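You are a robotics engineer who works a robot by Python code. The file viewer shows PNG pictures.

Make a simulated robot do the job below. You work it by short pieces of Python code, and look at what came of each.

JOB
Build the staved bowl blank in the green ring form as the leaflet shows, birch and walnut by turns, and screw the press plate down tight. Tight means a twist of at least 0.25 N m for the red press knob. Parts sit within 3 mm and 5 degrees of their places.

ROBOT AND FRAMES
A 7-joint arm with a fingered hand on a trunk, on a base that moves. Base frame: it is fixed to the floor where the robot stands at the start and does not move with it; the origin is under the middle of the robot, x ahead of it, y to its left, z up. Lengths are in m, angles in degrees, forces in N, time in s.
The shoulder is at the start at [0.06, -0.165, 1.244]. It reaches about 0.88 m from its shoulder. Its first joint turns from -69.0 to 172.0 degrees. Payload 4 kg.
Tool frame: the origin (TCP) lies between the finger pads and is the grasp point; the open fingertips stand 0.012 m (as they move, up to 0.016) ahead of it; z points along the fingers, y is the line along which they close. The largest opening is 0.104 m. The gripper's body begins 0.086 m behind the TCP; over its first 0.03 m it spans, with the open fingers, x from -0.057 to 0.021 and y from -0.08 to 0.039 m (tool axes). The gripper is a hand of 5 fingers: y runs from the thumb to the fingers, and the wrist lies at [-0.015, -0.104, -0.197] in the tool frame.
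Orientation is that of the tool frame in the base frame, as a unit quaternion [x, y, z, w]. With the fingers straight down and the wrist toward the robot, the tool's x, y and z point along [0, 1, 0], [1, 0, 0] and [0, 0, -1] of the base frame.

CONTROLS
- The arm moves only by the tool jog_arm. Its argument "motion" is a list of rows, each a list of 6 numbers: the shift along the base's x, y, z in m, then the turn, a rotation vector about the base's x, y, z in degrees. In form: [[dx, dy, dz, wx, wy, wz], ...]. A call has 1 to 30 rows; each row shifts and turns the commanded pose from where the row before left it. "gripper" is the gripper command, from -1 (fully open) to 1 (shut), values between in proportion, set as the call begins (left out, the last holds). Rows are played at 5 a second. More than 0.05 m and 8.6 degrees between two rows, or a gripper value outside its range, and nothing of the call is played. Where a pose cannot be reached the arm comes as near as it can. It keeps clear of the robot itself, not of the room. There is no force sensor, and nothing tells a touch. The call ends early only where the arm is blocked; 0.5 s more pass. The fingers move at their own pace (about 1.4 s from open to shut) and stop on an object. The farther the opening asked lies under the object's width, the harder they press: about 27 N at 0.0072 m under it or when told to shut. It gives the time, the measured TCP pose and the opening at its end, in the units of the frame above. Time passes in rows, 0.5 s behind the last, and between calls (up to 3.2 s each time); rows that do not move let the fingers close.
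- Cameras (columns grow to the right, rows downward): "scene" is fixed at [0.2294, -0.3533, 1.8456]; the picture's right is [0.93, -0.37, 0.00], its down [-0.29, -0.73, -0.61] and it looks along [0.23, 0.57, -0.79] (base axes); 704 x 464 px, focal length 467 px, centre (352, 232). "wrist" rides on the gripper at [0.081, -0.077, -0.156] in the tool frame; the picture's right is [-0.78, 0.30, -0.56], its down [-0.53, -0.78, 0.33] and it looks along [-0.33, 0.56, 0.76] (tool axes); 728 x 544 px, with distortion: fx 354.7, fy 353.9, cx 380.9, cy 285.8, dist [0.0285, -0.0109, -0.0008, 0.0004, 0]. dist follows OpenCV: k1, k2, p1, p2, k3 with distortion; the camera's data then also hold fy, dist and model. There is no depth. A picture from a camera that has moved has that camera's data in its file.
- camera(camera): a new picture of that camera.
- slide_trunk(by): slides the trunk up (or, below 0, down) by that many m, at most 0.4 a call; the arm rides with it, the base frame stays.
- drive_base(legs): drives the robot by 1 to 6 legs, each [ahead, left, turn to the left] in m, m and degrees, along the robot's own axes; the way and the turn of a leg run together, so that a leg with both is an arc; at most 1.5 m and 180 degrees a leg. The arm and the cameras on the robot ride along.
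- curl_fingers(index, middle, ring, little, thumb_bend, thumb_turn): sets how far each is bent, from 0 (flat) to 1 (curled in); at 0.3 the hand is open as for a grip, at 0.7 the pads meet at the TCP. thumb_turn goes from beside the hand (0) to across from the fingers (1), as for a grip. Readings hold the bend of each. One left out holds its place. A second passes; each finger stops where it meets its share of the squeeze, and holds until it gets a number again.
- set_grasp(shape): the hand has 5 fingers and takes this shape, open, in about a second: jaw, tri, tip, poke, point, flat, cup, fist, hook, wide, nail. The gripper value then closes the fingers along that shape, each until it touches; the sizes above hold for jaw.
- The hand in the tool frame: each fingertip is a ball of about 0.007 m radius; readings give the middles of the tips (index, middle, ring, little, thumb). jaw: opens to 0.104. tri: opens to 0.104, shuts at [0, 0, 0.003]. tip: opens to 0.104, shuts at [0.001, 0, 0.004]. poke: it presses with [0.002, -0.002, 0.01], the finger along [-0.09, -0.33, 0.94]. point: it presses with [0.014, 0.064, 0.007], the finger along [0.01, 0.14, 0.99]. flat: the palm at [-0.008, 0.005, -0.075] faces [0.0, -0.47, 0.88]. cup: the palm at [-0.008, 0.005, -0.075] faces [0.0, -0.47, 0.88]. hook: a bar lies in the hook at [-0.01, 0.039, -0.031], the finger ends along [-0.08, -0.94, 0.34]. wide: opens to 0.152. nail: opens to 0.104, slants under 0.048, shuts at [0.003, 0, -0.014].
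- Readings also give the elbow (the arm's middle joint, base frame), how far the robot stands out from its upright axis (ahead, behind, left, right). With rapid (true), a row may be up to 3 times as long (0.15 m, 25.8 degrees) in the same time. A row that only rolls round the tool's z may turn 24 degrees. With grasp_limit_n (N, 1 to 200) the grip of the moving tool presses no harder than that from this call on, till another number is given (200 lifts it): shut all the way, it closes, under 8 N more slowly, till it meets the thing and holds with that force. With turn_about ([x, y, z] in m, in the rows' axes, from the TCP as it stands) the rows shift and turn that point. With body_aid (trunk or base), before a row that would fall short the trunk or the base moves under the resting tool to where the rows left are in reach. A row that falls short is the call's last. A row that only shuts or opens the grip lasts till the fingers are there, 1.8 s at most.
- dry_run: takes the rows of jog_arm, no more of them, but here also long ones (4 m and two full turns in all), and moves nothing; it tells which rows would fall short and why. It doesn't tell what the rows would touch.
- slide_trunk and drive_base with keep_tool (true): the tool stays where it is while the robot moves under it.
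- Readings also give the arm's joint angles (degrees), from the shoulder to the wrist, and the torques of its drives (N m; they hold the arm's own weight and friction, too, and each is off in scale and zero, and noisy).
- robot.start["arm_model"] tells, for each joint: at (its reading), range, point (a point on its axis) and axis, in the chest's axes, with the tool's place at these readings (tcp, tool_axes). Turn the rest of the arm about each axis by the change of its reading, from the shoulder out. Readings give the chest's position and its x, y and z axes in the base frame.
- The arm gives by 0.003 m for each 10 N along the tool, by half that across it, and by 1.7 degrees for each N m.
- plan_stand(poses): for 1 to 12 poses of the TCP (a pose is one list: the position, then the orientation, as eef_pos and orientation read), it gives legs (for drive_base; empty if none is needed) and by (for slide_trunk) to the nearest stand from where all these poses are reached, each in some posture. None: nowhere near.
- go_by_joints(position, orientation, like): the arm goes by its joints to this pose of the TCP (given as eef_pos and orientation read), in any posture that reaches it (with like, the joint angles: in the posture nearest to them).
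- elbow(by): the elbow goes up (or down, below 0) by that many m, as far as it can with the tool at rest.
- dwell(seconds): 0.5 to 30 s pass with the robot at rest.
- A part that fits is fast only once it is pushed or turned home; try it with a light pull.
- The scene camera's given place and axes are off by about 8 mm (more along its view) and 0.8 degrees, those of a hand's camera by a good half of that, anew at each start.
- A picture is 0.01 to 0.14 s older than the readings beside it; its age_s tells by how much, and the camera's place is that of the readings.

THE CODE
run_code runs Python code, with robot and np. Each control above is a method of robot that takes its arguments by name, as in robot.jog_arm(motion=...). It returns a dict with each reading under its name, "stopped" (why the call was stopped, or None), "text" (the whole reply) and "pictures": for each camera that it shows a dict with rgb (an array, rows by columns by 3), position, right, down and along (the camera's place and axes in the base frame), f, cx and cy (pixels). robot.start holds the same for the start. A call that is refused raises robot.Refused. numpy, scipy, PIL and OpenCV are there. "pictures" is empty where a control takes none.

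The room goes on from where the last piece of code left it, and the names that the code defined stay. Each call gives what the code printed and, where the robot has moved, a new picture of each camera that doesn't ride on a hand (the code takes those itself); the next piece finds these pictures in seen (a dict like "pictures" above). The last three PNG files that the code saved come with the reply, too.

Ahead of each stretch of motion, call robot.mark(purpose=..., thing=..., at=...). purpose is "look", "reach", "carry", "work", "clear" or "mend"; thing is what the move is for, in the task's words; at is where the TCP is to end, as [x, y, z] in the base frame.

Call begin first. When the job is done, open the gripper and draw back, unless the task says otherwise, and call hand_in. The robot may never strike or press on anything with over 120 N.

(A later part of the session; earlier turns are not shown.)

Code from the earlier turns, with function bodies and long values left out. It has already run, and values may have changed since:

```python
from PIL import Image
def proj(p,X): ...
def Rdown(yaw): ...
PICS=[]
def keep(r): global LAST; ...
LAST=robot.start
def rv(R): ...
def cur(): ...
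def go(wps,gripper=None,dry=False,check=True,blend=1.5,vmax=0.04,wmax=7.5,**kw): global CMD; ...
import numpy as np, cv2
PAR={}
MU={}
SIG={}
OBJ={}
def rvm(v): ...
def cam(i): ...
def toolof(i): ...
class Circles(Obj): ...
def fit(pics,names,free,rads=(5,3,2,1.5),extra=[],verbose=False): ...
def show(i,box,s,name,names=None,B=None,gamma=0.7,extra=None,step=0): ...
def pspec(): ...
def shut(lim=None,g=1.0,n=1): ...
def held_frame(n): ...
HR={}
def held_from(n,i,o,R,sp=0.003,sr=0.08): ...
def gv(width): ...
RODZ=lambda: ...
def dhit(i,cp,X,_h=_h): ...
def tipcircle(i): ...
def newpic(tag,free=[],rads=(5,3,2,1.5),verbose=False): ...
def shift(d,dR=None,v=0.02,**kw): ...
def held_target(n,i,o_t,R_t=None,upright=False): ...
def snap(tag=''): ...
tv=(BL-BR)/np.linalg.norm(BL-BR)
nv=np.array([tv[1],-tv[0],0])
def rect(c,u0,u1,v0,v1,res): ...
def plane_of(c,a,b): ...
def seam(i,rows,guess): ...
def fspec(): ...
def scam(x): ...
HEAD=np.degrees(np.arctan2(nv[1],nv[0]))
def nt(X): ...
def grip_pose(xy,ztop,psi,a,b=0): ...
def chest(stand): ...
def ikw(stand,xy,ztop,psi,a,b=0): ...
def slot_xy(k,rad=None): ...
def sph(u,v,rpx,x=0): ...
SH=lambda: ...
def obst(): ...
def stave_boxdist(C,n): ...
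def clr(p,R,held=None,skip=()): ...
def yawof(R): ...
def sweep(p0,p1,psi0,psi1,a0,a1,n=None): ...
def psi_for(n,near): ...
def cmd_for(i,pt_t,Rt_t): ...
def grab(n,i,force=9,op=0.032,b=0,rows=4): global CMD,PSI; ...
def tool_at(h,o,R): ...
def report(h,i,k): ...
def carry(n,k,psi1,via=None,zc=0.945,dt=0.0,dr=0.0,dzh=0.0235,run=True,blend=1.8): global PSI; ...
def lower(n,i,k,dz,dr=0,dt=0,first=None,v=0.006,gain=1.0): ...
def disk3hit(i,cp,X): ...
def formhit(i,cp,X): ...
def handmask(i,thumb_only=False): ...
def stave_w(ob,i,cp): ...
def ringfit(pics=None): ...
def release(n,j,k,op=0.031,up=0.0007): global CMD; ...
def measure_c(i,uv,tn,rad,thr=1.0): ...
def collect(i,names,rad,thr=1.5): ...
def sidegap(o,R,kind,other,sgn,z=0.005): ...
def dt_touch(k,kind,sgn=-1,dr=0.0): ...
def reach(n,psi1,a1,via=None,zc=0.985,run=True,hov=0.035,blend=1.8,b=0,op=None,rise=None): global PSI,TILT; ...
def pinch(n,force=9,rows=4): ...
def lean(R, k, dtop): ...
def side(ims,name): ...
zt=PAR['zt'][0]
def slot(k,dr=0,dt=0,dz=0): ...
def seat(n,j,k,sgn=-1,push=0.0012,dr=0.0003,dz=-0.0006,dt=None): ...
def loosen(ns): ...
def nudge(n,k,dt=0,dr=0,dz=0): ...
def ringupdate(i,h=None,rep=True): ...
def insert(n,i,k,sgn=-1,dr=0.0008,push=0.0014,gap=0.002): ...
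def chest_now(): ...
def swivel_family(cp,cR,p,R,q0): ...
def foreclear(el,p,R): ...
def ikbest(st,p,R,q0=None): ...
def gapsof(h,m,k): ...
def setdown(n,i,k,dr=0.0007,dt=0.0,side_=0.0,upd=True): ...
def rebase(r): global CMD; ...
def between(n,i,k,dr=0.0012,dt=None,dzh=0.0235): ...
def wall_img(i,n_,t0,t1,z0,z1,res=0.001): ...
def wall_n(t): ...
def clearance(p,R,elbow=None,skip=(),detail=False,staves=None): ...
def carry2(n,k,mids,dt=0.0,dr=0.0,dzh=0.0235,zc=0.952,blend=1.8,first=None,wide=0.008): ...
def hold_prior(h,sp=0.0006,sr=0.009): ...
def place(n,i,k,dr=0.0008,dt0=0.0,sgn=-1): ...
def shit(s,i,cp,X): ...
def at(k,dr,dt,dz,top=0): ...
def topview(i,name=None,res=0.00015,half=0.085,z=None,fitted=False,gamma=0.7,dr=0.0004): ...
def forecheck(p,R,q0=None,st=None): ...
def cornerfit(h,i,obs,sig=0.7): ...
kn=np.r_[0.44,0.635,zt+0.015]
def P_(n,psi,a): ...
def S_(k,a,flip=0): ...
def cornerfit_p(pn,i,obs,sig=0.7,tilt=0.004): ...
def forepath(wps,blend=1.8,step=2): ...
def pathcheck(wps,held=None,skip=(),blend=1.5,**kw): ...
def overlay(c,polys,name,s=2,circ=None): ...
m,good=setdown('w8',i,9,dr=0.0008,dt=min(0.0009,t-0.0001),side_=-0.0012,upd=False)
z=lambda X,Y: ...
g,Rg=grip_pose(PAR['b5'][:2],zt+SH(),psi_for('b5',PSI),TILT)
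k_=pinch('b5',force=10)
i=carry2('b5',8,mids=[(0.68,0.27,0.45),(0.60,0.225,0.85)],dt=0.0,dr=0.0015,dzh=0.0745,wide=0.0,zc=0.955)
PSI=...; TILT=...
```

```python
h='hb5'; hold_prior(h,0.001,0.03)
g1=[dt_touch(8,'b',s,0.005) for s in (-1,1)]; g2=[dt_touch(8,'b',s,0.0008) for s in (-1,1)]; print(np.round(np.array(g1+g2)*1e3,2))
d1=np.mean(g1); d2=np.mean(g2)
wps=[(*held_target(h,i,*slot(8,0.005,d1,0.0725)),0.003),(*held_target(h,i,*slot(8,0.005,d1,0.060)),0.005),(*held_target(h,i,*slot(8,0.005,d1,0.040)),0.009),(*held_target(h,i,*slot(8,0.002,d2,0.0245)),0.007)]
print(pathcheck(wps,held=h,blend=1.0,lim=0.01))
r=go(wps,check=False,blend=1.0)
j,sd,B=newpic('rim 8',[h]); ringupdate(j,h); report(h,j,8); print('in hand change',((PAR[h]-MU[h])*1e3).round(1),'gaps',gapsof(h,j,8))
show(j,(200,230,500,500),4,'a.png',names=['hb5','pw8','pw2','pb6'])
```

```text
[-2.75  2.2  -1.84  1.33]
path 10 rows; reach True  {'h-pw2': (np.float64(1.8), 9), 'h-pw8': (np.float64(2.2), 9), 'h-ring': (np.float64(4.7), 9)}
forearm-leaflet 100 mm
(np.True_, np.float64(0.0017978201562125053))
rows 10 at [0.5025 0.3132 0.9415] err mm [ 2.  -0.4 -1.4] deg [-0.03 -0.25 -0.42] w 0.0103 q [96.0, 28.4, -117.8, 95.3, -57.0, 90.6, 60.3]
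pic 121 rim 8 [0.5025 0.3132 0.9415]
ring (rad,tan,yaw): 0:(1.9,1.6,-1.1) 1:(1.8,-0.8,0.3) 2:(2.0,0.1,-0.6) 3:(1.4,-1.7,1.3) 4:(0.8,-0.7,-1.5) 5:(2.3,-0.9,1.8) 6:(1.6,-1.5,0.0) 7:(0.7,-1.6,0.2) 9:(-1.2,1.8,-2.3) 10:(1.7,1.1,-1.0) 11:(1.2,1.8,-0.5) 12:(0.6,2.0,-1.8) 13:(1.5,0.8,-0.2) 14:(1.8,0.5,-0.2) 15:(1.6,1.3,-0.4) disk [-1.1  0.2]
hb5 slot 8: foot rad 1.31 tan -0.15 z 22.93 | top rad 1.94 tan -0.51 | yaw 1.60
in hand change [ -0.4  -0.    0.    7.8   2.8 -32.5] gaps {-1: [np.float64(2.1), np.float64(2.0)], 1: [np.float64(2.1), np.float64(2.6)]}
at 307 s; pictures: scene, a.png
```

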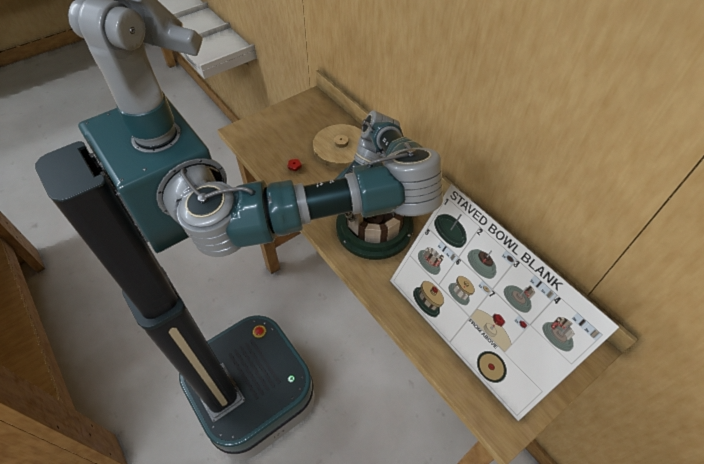

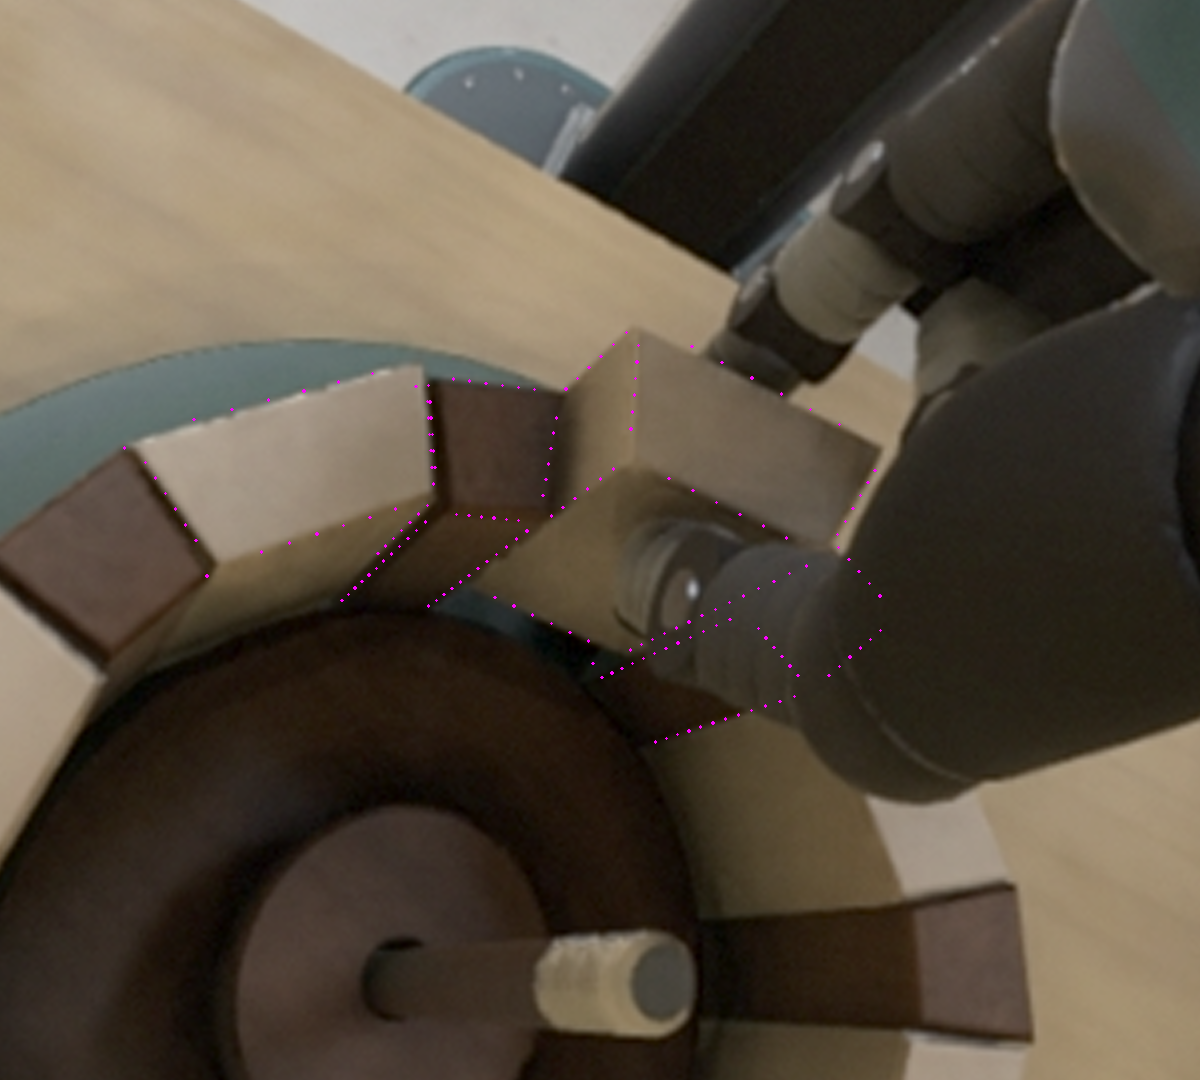

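```python
hold_prior(h,0.001,0.02)
m,good=setdown('b5',j,8,dr=0.0008,dt=-0.0001,side_=0.0,upd=False)
show(m,(280,260,480,460),5,'a.png',names=['hb5','pw8']); topview(m,'b.png'); print(good)
```

```text
rows 8 at [0.5034 0.3122 0.919 ] err mm [ 1.7 -1.4 -0.5] deg [-0.02 -0.32  0.24] w 0.0103 q [93.3, 28.0, -118.4, 93.2, -57.9, 89.0, 59.3]
pic 122 down 8 [0.5034 0.3122 0.919 ]
hb5 slot 8: foot rad 0.74 tan 0.00 z -0.23 | top rad 0.98 tan 0.06 | yaw 0.62
pw2 slot 7: foot rad 0.70 tan -1.61 z 0.00 | top rad 0.70 tan -1.61 | yaw -1.24
pw8 slot 9: foot rad -1.04 tan 2.18 z -0.00 | top rad -0.99 tan 2.17 | yaw -1.50
in hand change [-0.1 -0.4  0.   5.1  0.8 -4. ] dtq -0.1 gaps {-1: [np.float64(2.1), np.float64(2.2)], 1: [np.float64(2.2), np.float64(2.2)]}
True
at 308 s; pictures: scene, a.png, b.png
```

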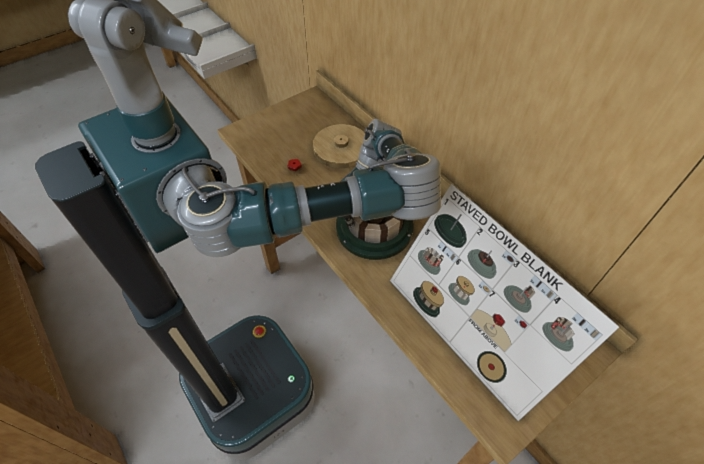

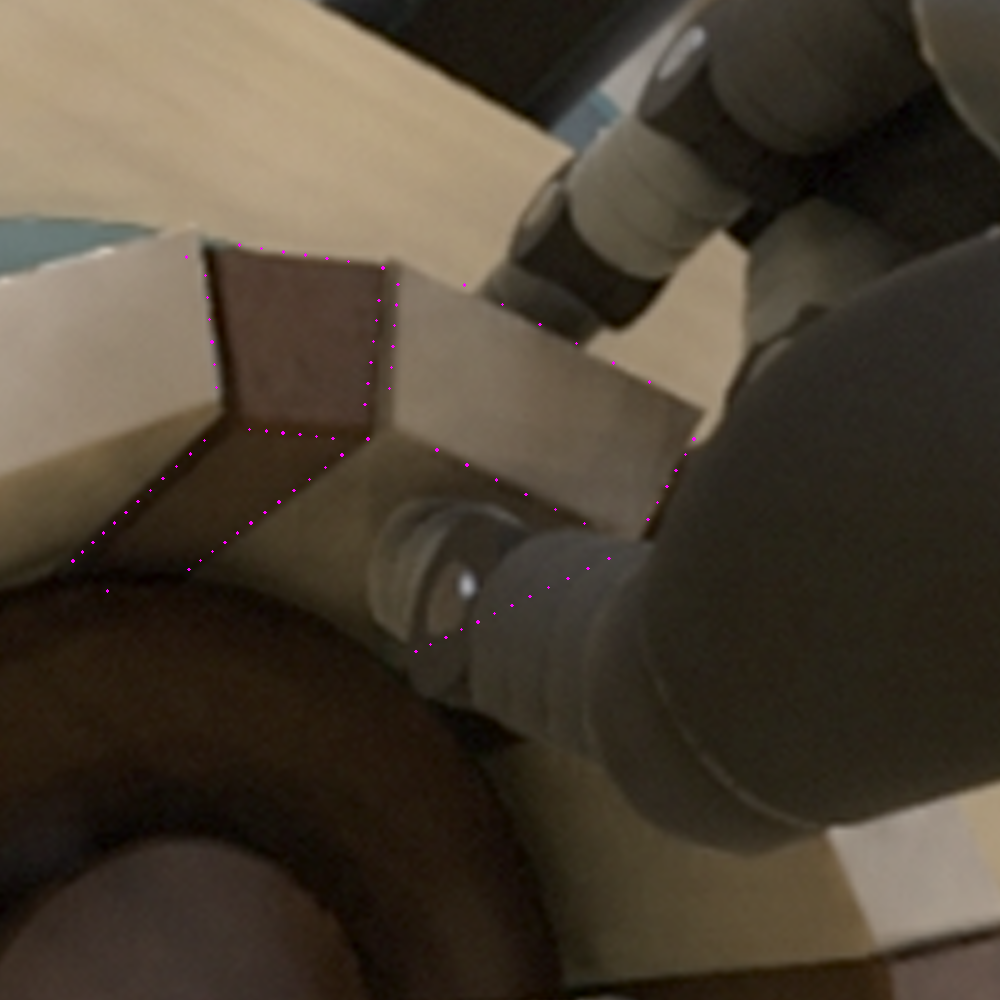

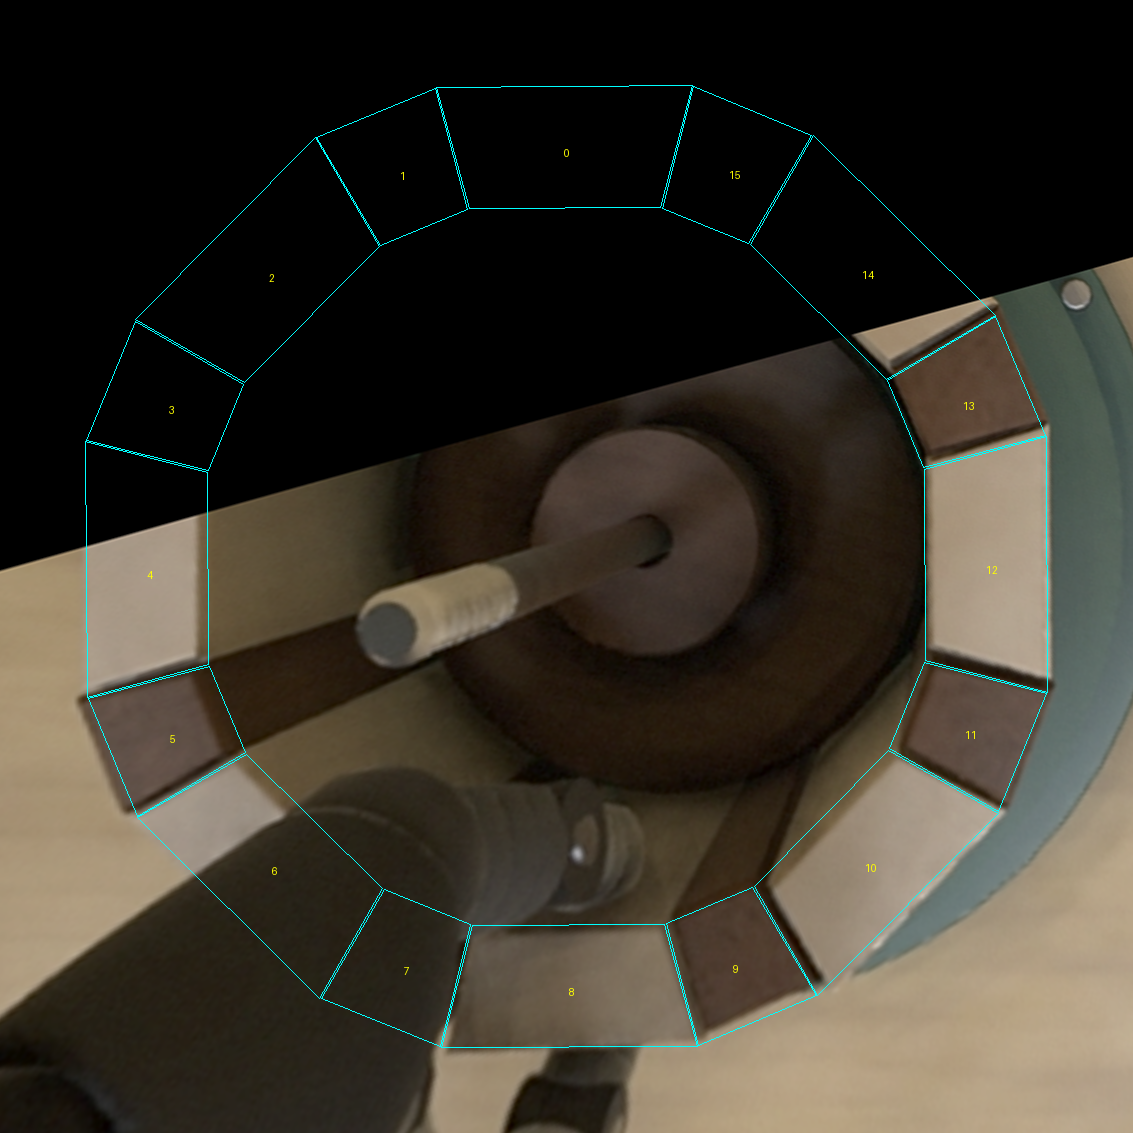

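```python
i=release('b5',m,8,up=0.0005); ringupdate(i); PSI=-165; TILT=10
b=np.array(LAST['robot x, y, heading']); bn=nt(np.r_[b[:2],0])[0]; ST=(bn[0],bn[1],b[2]-HEAD,LAST['chest position'][2]); print(ST)
for nme,p in [('plate',np.r_[PAR['plate'],zt+0.035]),('platelift',np.r_[PAR['plate'],zt+0.15]),('overrod',np.r_[PAR['form'],zt+0.18]),('knob',kn),('turn',np.r_[PAR['form'],zt+0.125])]:
    out={}
    for ps in range(-240,121,20):
        bb=ikbest(ST,p,Rdown(ps)); out[ps]=None if bb is None else int(bb[1])
    print(nme,out)
print(PAR['pd'],PAR['plate']); print(PAR.get('dd'))
```

```text
pic 123 let go 8 [0.5031 0.3126 0.9192]
pw2 slot 7: foot rad 0.70 tan -1.61 z 0.00 | top rad 0.70 tan -1.61 | yaw -1.24
pw8 slot 9: foot rad -0.33 tan 2.38 z 0.04 | top rad -0.21 tan 2.33 | yaw -2.16
pb5 slot 8: foot rad 1.48 tan -0.90 z 0.06 | top rad 1.54 tan -0.95 | yaw 1.23
w 0.0323
ring (rad,tan,yaw): 0:(1.9,1.6,-1.1) 1:(1.8,-0.8,0.3) 2:(2.0,0.1,-0.6) 3:(1.4,-1.7,1.3) 4:(0.7,-0.8,-1.6) 5:(2.4,-1.0,1.7) 6:(1.5,-1.3,0.8) 7:(0.7,-1.6,0.2) 8:(1.6,-0.9,2.2) 9:(-0.0,2.3,-4.5) 10:(1.8,1.3,-1.2) 11:(1.3,1.8,-0.2) 12:(0.7,2.1,-1.8) 13:(1.5,0.8,-0.2) 14:(1.8,0.6,-0.2) 15:(1.6,1.3,-0.4) disk [-1.2  0.1]
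(np.float64(0.16289620239473568), np.float64(0.27889474223329), np.float64(0.4013836614416544), 1.248)
plate {-240: 14, -220: None, -200: None, -180: None, -160: None, -140: None, -120: None, -100: None, -80: None, -60: None, -40: None, -20: 4, 0: 11, 20: 17, 40: 23, 60: 25, 80: 7, 100: 22, 120: 14}
platelift {-240: 20, -220: 4, -200: None, -180: None, -160: None, -140: None, -120: None, -100: None, -80: None, -60: None, -40: None, -20: 6, 0: 13, 20: 20, 40: 25, 60: 28, 80: 8, 100: 25, 120: 20}
overrod {-240: 43, -220: 36, -200: 26, -180: 19, -160: 15, -140: 13, -120: 13, -100: 14, -80: 16, -60: 18, -40: 20, -20: 17, 0: 13, 20: 12, 40: 15, 60: 13, 80: 7, 100: 35, 120: 43}
knob {-240: 26, -220: 23, -200: 16, -180: 7, -160: None, -140: None, -120: None, -100: None, -80: None, -60: None, -40: None, -20: None, 0: 8, 20: 13, 40: 20, 60: 20, 80: 28, 100: 5, 120: 26}
turn {-240: 45, -220: 39, -200: 29, -180: 22, -160: 17, -140: 15, -120: 15, -100: 16, -80: 17, -60: 19, -40: 20, -20: 18, 0: 15, 20: 14, 40: 16, 60: 17, 80: 7, 100: 37, 120: 45}
[0.08773912 0.01936308 0.0217795  0.03434634 0.00394408] [0.59351999 0.6544874 ]
[0.0530163  0.01254923 0.02172148 0.02725103 0.00458694]
at 310 s; pictures: scene
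```

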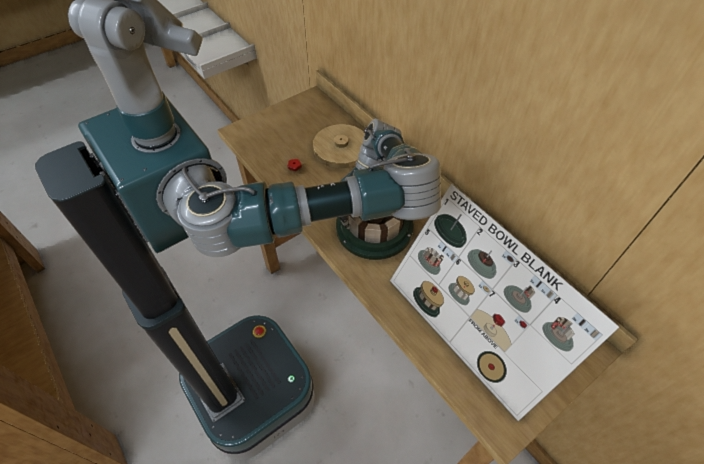

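```python
p,R=cur(); q=np.r_[PAR['form']+0.075*np.array([np.cos(np.radians(163)),np.sin(np.radians(163))]),1.02]
wps=[(p+[0,0,0.025],R,0.02),(np.r_[p[:2],0.975],R,0.035),(q,Rdown(-135))]
print(pathcheck(wps,blend=1.8))
robot.mark(purpose='reach',thing='press plate',at=[*PAR['plate'],zt+0.035])
r=go(wps,check=False,blend=1.8); PSI=-135; TILT=0
i,sd,B=newpic('whole ring',[]); ringupdate(i); topview(i,'b.png'); Image.fromarray((255*(PICS[i]['rgb'][200:544,0:420]/255.)**0.75).astype(np.uint8)).resize((1260,1032),Image.LANCZOS).save('a.png')
```

```text
path 9 rows; reach True  {'rod': (np.float64(10.0), 0), 'pw2': (np.float64(8.0), 0), 'pw8': (np.float64(7.3), 1), 'pb5': (np.float64(4.5), 0)}
forearm-leaflet 93 mm
(np.True_, np.float64(0.004478019128687104))
rows 9 at [0.4941 0.3494 1.018 ] err mm [ 0.9 -0.9 -2. ] deg [-0.21  0.09 -0.28] w 0.0323 q [102.4, 24.2, -110.5, 99.4, -56.7, 101.6, 40.9]
pic 124 whole ring [0.4941 0.3494 1.018 ]
ring (rad,tan,yaw): 0:(1.7,1.1,-1.0) 1:(2.0,-1.0,0.9) 2:(1.9,-0.9,0.6) 3:(1.5,-1.7,1.4) 4:(0.6,-0.2,-0.8) 5:(2.2,0.1,0.6) 6:(1.5,-1.0,0.5) 7:(0.2,-1.6,0.1) 8:(1.5,-1.0,2.0) 9:(-0.1,2.2,-4.4) 10:(1.9,1.3,-1.2) 11:(1.4,1.6,0.6) 12:(0.7,1.6,-1.5) 13:(1.5,0.8,-0.5) 14:(1.6,1.0,-0.8) 15:(1.5,0.9,-0.2) disk [-1.3 -0.4]
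at 313 s; pictures: scene, b.png, a.png
```

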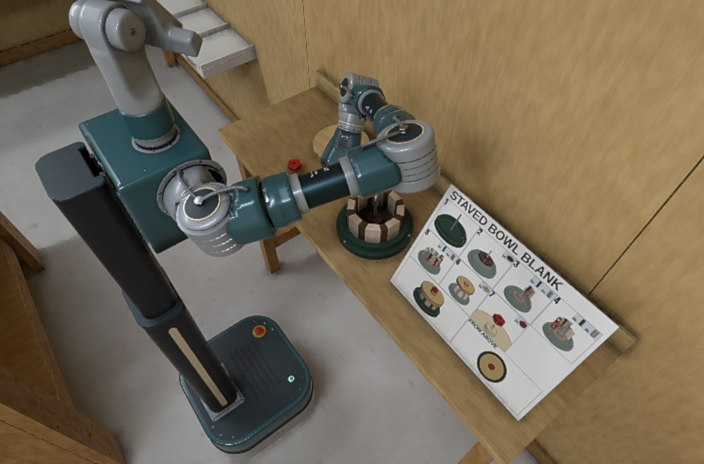

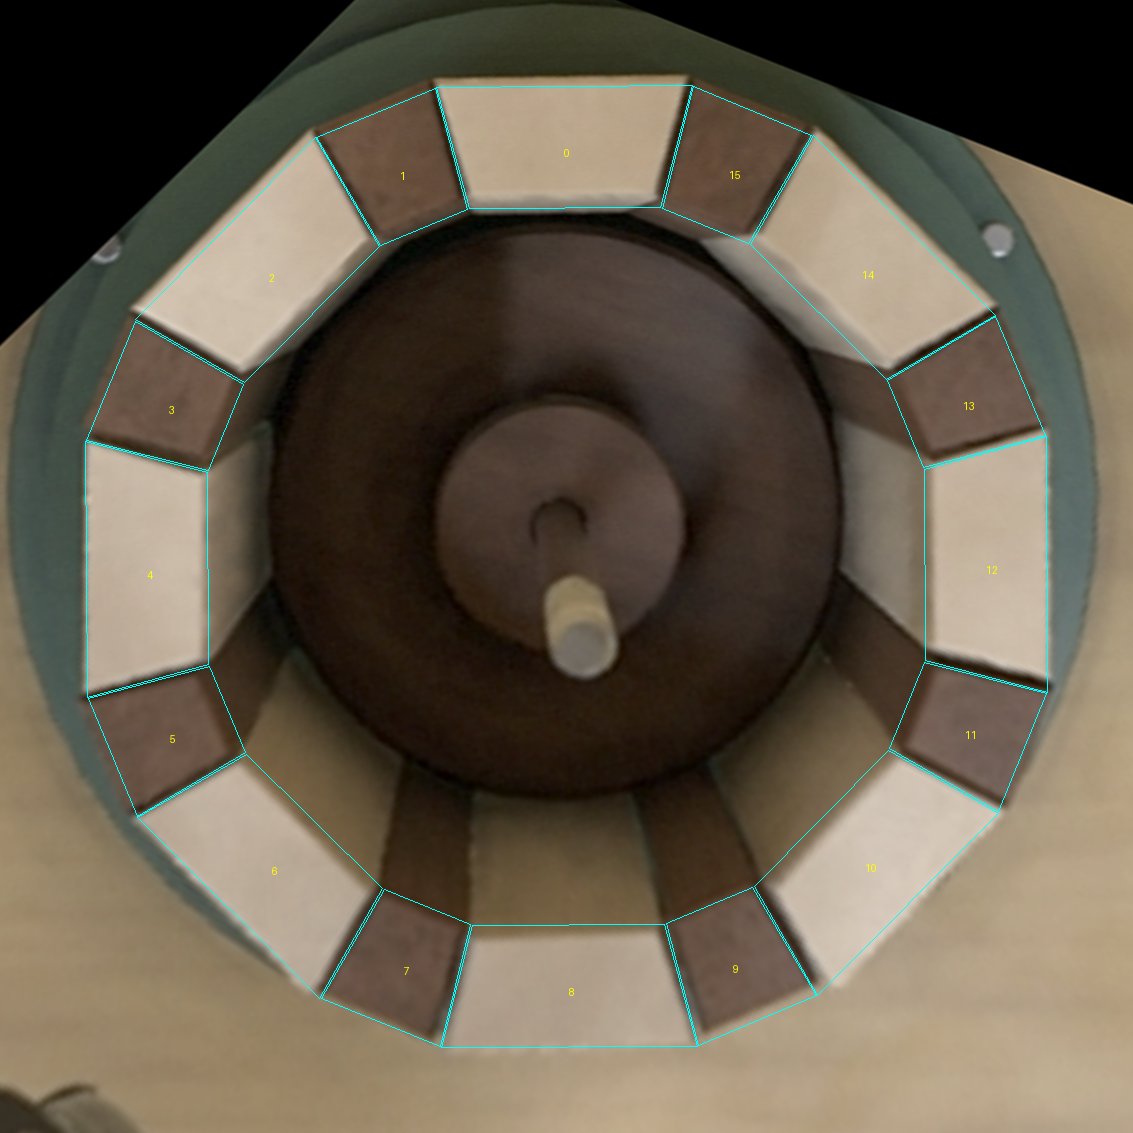

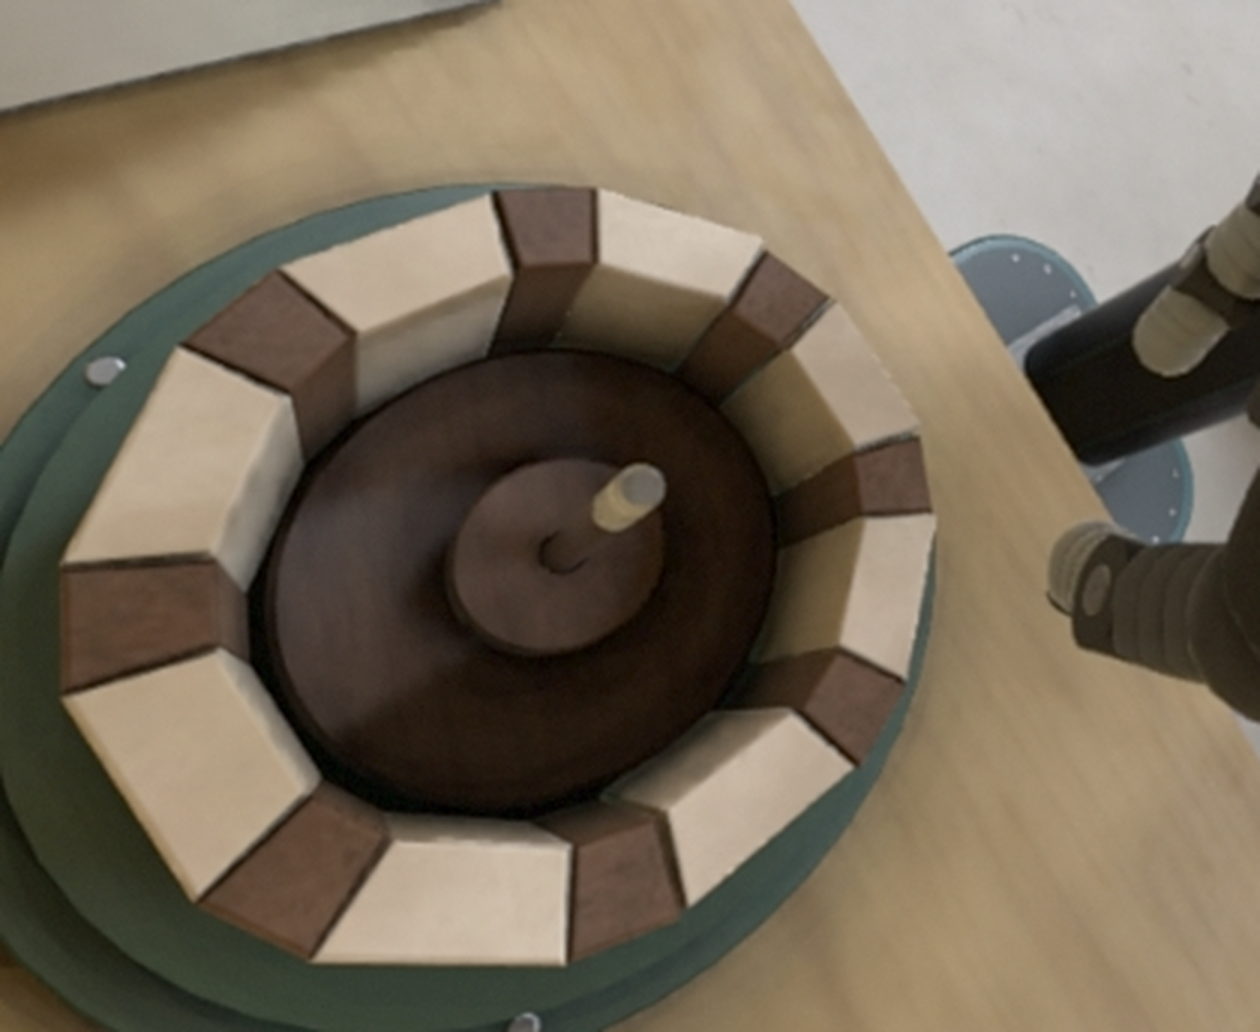

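```python
gp=np.r_[PAR['plate'],zt+0.035]; p,R=cur()
wps=sweep(p,gp+[0,0,0.085],-135,25,0,0)+[(gp+[0,0,0.04],Rdown(25),0.025)]
ok,c=pathcheck(wps+[(gp,Rdown(25))],blend=1.8,lim=0.06)
if ok:
    r=keep(robot.set_grasp(shape='tri')); print(r['fingertips'],r['gripper_width'],r['bend'])
    r=go(wps,check=False,blend=1.8,gripper=gv(0.060),grasp_limit_n=200); PSI=25; print(r['fingertips'],r['bend'])
    i,sd,B=newpic('hover plate',[]); show(i,(0,0,728,544),2,'a.png',names=['plate'])
```

```text
path 26 rows; reach True  {}
forearm-leaflet 161 mm
[[0.0081, 0.0573, 0.003], [-0.0088, 0.056, 0.0042], [-0.0256, -0.0072, -0.0549], [-0.0359, -0.0077, -0.0623], [-0.0001, -0.0592, 0.0019]] 0.1016 [0.31, 0.33, 0.95, 0.96, 0.3, 0.98]
rows 25 at [0.5953 0.6529 0.9169] err mm [ 1.8 -1.6 -0.4] deg [-0.1   0.06  0.07] w 0.0595 q [79.6, -1.6, -99.2, 74.5, -134.9, 67.8, -101.2]
[[0.0078, 0.0364, 0.0032], [-0.0087, 0.0372, 0.0039], [-0.0256, -0.0072, -0.0549], [-0.0359, -0.0077, -0.0623], [-0.0003, -0.0379, 0.003]] [0.47, 0.47, 0.95, 0.96, 0.47, 1.0]
pic 125 hover plate [0.5953 0.6529 0.9169]
at 319 s; pictures: scene, a.png
```

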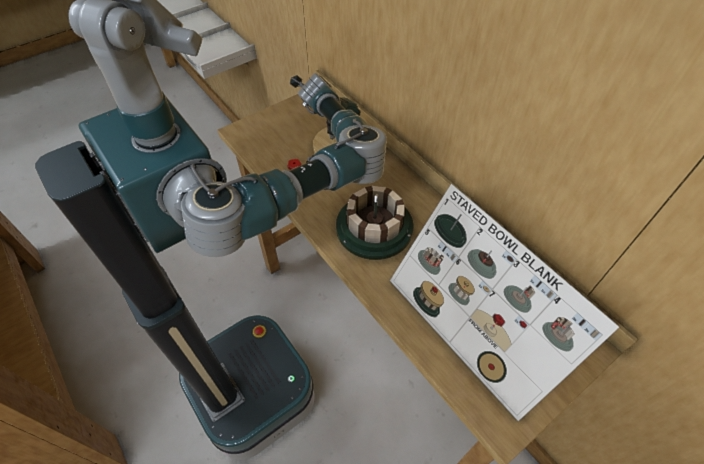

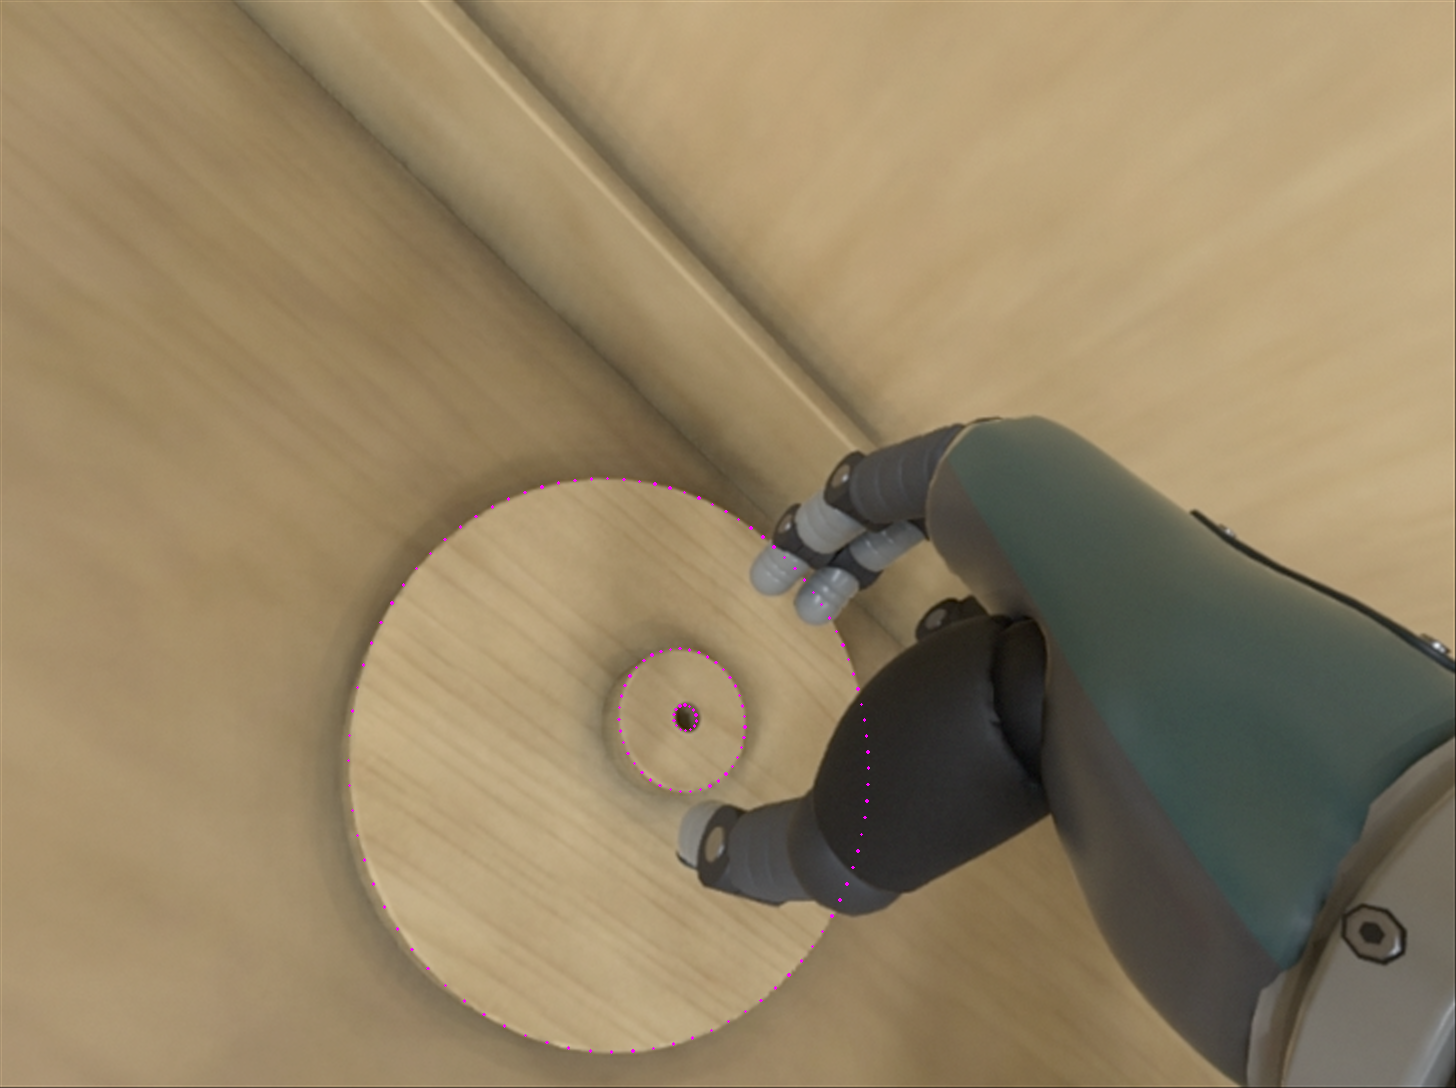

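```python
print(SIG['pd'],MU['pd'],SIG['plate'],PAR['c125'])
MU['pd']=PAR['pd'].copy(); SIG['pd'][:]=[0.001,0.001,0.001,0.001,0.001]; PAR['pd'][4]=0.0046; MU['plate']=PAR['plate'].copy(); SIG['plate'][:]=0.001
pics=[k for k in range(len(PICS)) if ((np.r_[PAR['plate'],zt]-PICS[k]['position'])@PICS[k]['along'])>0.1 and (lambda u:60<u[0]<450 and 60<u[1]<480)(proj(cam(k),np.r_[PAR['plate'],zt+0.03][None])[0])]; print(pics)
sd,B=fit(pics,['plate'],['plate','pd','c125'],rads=(2,1.5,1.2),verbose=True); print(PAR['pd'],PAR['plate'],PAR['c125'])
show(125,(290,310,390,410),10,'a.png',names=['plate'])
Image.fromarray((255*(PICS[125]['rgb'][335:385,318:368]/255.)**0.6).astype(np.uint8)).resize((1000,1000),Image.BICUBIC).save('b.png')
```

```text
[0.004 0.004 0.004 0.004 0.004] [0.087  0.02   0.0212 0.0315 0.0045] [0.01 0.01] [-0.00047509 -0.00101871 -0.00067067 -0.00051983  0.00068903 -0.00029572]
[3, 18, 45, 46, 47, 80, 83, 125]
3 plate 144 / 144 med 0.14 | 18 plate 100 / 105 med 0.12 | 80 plate 106 / 111 med 0.19 | 125 plate 119 / 120 med 0.16 | 
[0.08767682 0.01949255 0.02172121 0.03448901 0.00408174] [0.59342073 0.65446215] [-0.0004551  -0.00106081 -0.00067939 -0.0005568   0.00087652 -0.00030411]
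at 319 s; pictures: a.png, b.png
```

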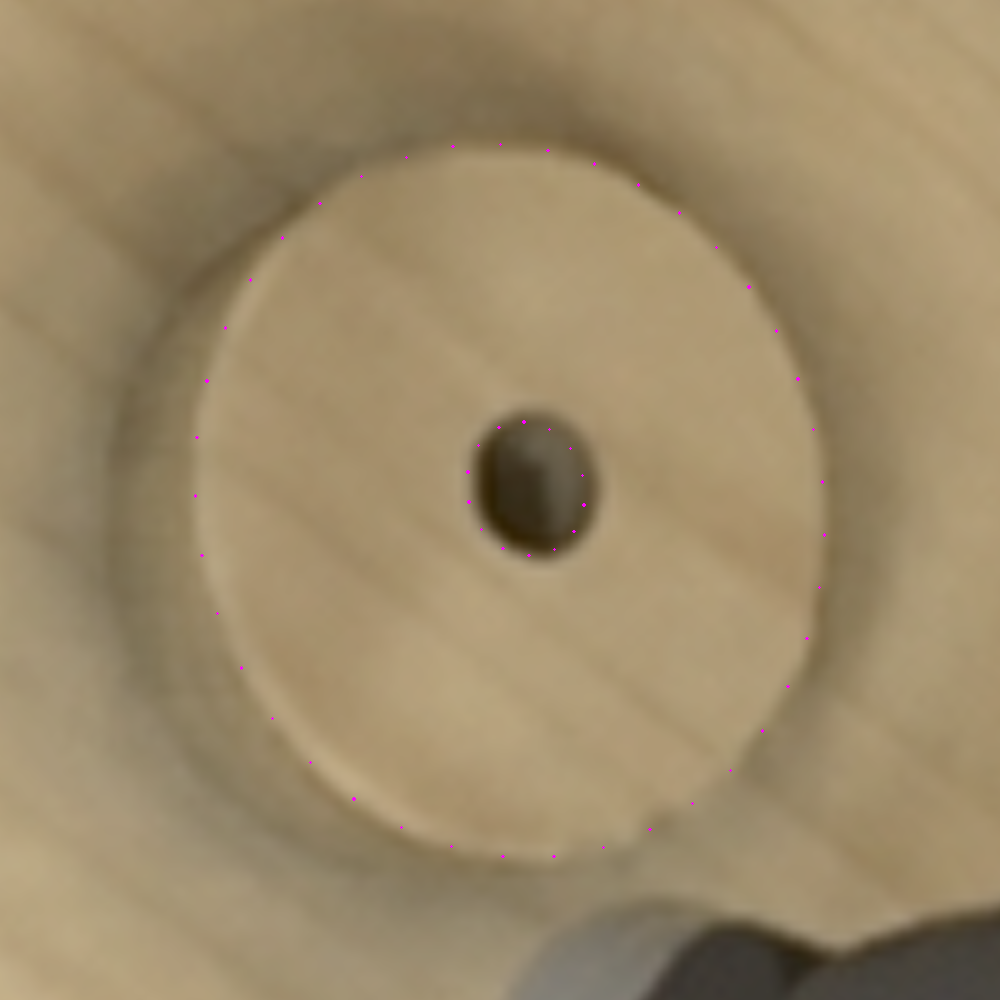

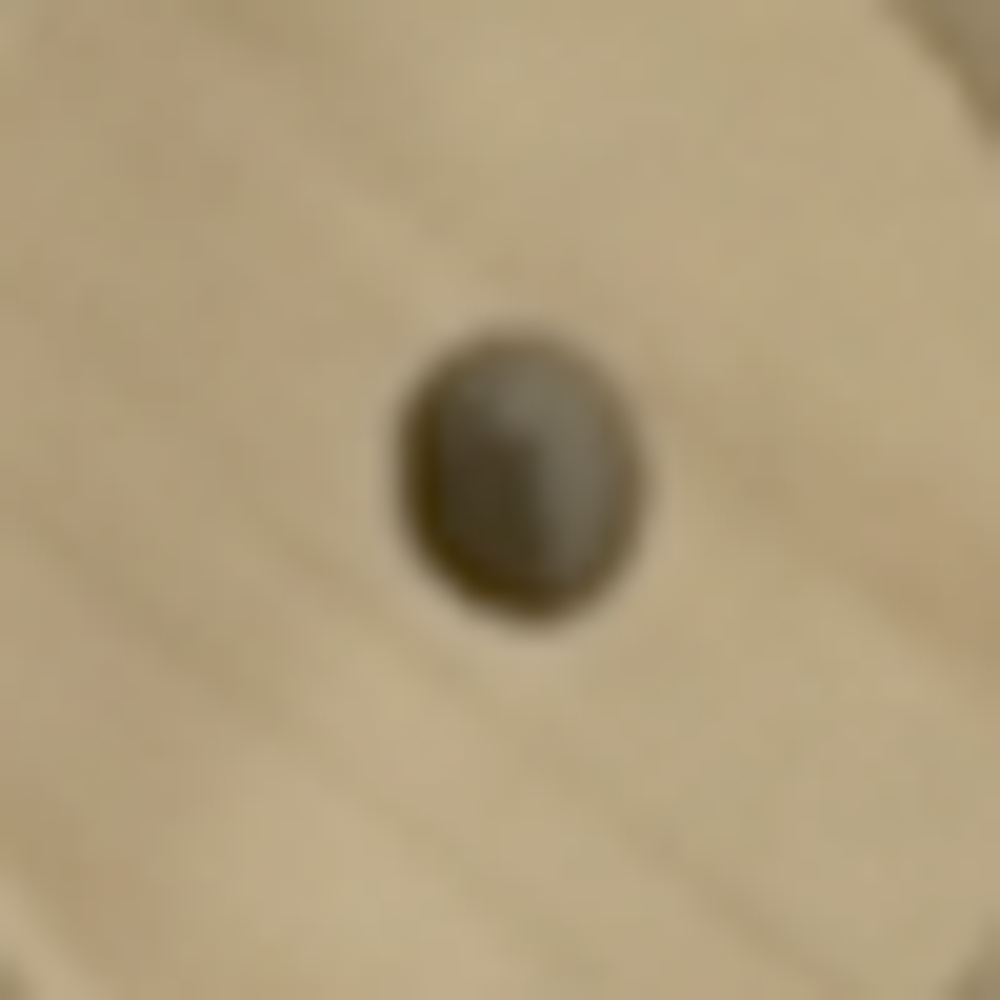

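```python
PAR['pd'][4]=0.0046; MU['pd']=PAR['pd'].copy()
gp=np.r_[PAR['plate'],zt+PAR['pd'][1]+0.0160]-Rdown(25)@[-0.0003,0.0,0]
p,R=cmd_for(125,gp,Rdown(25)); robot.mark(purpose='reach',thing='press plate',at=p.tolist())
r=go([(p+[0,0,0.012],R,0.014),(p,R,0.006)],check=False,blend=1.2)
j,sd,B=newpic('at plate',[]); pt,Rt=toolof(j); print('grip error',(Rt.T@(gp-pt)*1e3).round(1),rv(Rt@Rdown(25).T))
if abs(Rt.T@(gp-pt)).max()<0.0025:
    r=shut(22,n=5); print(r['fingertips'])
    k_=len(PICS); old=PAR['plate'].copy(); OBJ['plate'].active=(lambda i,k=k_:i<k)
    w=snap('grip plate'); cam(k_); PAR['c%d'%k_][:]=PAR['c%d'%j]; MU['c%d'%k_]=PAR['c%d'%j].copy()
    held_from('hplate',k_,np.r_[PAR['plate'],zt],np.eye(3),0.002,0.02)
    OBJ['hplate']=Circles(held_frame('hplate'),pspec,['hplate','pd']); OBJ['hplate'].active=(lambda i,k=k_:i>=k)
    SIG['hplate'][2]=0.0005; SIG['hplate'][5]=1e-4
    sd,B=fit([k_],['hplate'],['hplate'],rads=(3,2,1.5),verbose=True); o,Rp=OBJ['hplate'].frame(k_); print(PAR['hplate'],(o-np.r_[old,zt])*1e3,rv(Rp))
    show(k_,(130,180,500,544),3,'a.png',names=['hplate'])
```

```text
rows 6 at [0.5931 0.6548 0.877 ] err mm [ 2.1 -1.4 -1.4] deg [-0.15  0.33  0.2 ] w 0.0595 q [71.0, -2.4, -94.3, 70.9, -143.2, 68.0, -104.4]
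pic 126 at plate [0.5931 0.6548 0.877 ]
grip error [-0.1 -0.3 -0.2] [-0.06483133  0.2287859   0.01601236]
t 323.2 w 0.034 tips [0.0093, 0.0239, 0.0028] [0.0005, -0.0256, 0.0031] bend [0.58, 0.57, 1.0, 1.0, 0.56, 1.0]
[[0.0093, 0.0239, 0.0028], [-0.0087, 0.0241, 0.0038], [-0.0249, -0.0052, -0.065], [-0.0376, -0.0061, -0.0708], [0.0005, -0.0256, 0.0031]]
pic 127 grip plate [0.5929 0.655  0.877 ]
127 hplate 92 / 92 med 0.18 | 
[-0.00068522 -0.00034858  0.03524641  0.00155833 -0.00088447  0.        ] [-0.29324616 -0.11873802  0.09006738] [-0.08372824  0.05941046  0.00023315]
at 323 s; pictures: scene, a.png
```

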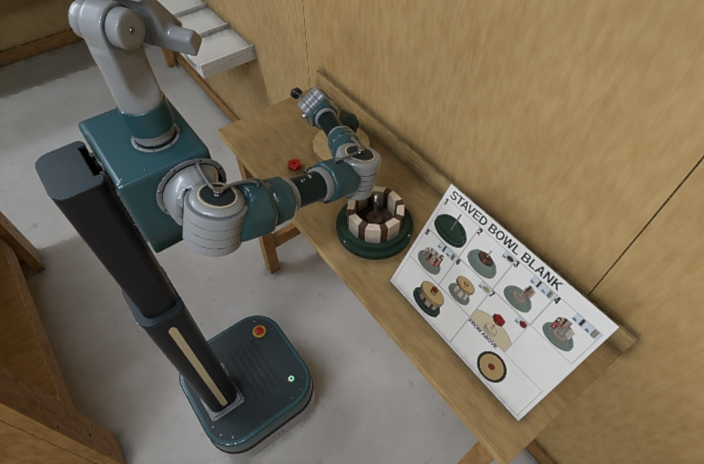

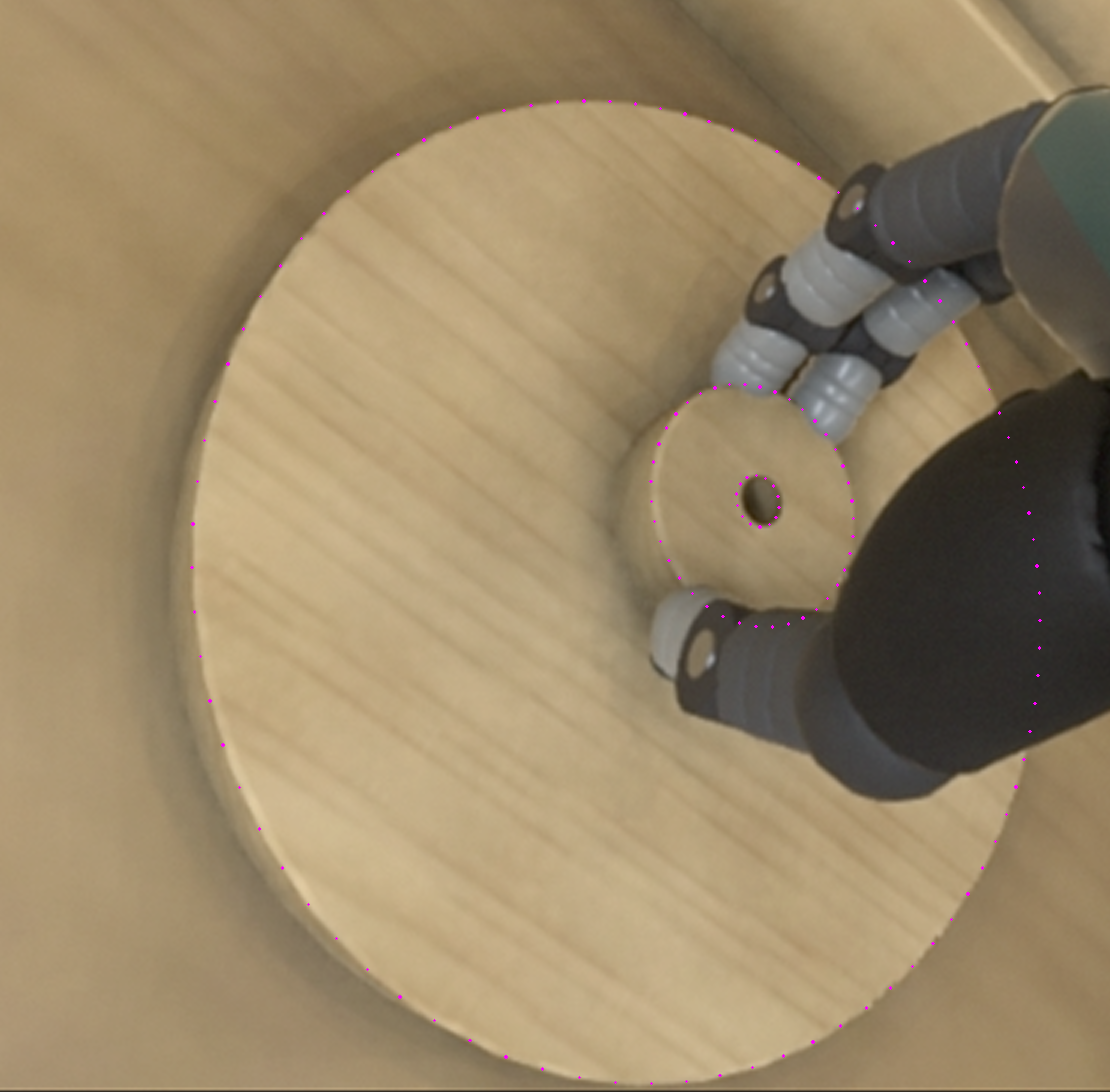

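```python
def flat_tool(h,o,psi):
    """tool pose with yaw psi that holds disc h level with its origin at o"""
    Rt=Rdown(psi); zc=Rt@rvm(PAR[h][3:])@HR[h][:,2]; Rt=rvm(np.cross(zc,[0,0,1.]))@Rt; return np.array(o)-Rt@PAR[h][:3],Rt
p,R=cur(); ph,Rh=flat_tool('hplate',np.r_[PAR['form'],RODZ()+0.008],0)
u_=(p-ph)*[1,1,0]; u_/=np.linalg.norm(u_)
wps=[(p+[0,0,0.008],R,0.006),(p+[0,0,0.04],R,0.018),(ph+0.20*u_+[0,0,0.012],Rdown(15),0.03),(ph+0.02*u_+[0,0,0.012],Rh,0.03),(ph,Rh,0.012)]
ok,c=pathcheck(wps,blend=1.8,lim=0.05)
if ok:
    robot.mark(purpose='carry',thing='press plate',at=[*PAR['form'],zt+0.115])
    r=go(wps,check=False,blend=1.8); PSI=0
    hold_prior('hplate',0.002,0.04); SIG['hplate'][2]=0.001; SIG['hplate'][5]=1e-4
    w=snap('plate over rod'); i=len(PICS)-1; cam(i); SIG['c%d'%i][:3]=0.0013
    sd,B=fit([i],['hplate'],['hplate'],rads=(8,5,3,2,1.5),verbose=True); print('in hand change',((PAR['hplate']-MU['hplate'])*1e3).round(1))
    show(i,(0,100,560,544),2.5,'a.png',names=['hplate','form'])
```

```text
path 19 rows; reach True  {'rod': (np.float64(33.7), 18)}
forearm-leaflet 140 mm
rows 19 at [0.5682 0.329  1.018 ] err mm [ 2.9  0.  -1.2] deg [0.16 0.12 0.16] w 0.0337 q [79.9, 48.6, -84.8, 130.5, -133.6, 95.7, -86.4]
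pic 128 plate over rod [0.5682 0.329  1.018 ]
128 hplate 91 / 91 med 0.21 | 
in hand change [-0.1  0.1  0.3  5.6 16.  -0. ]
at 328 s; pictures: scene, a.png
```

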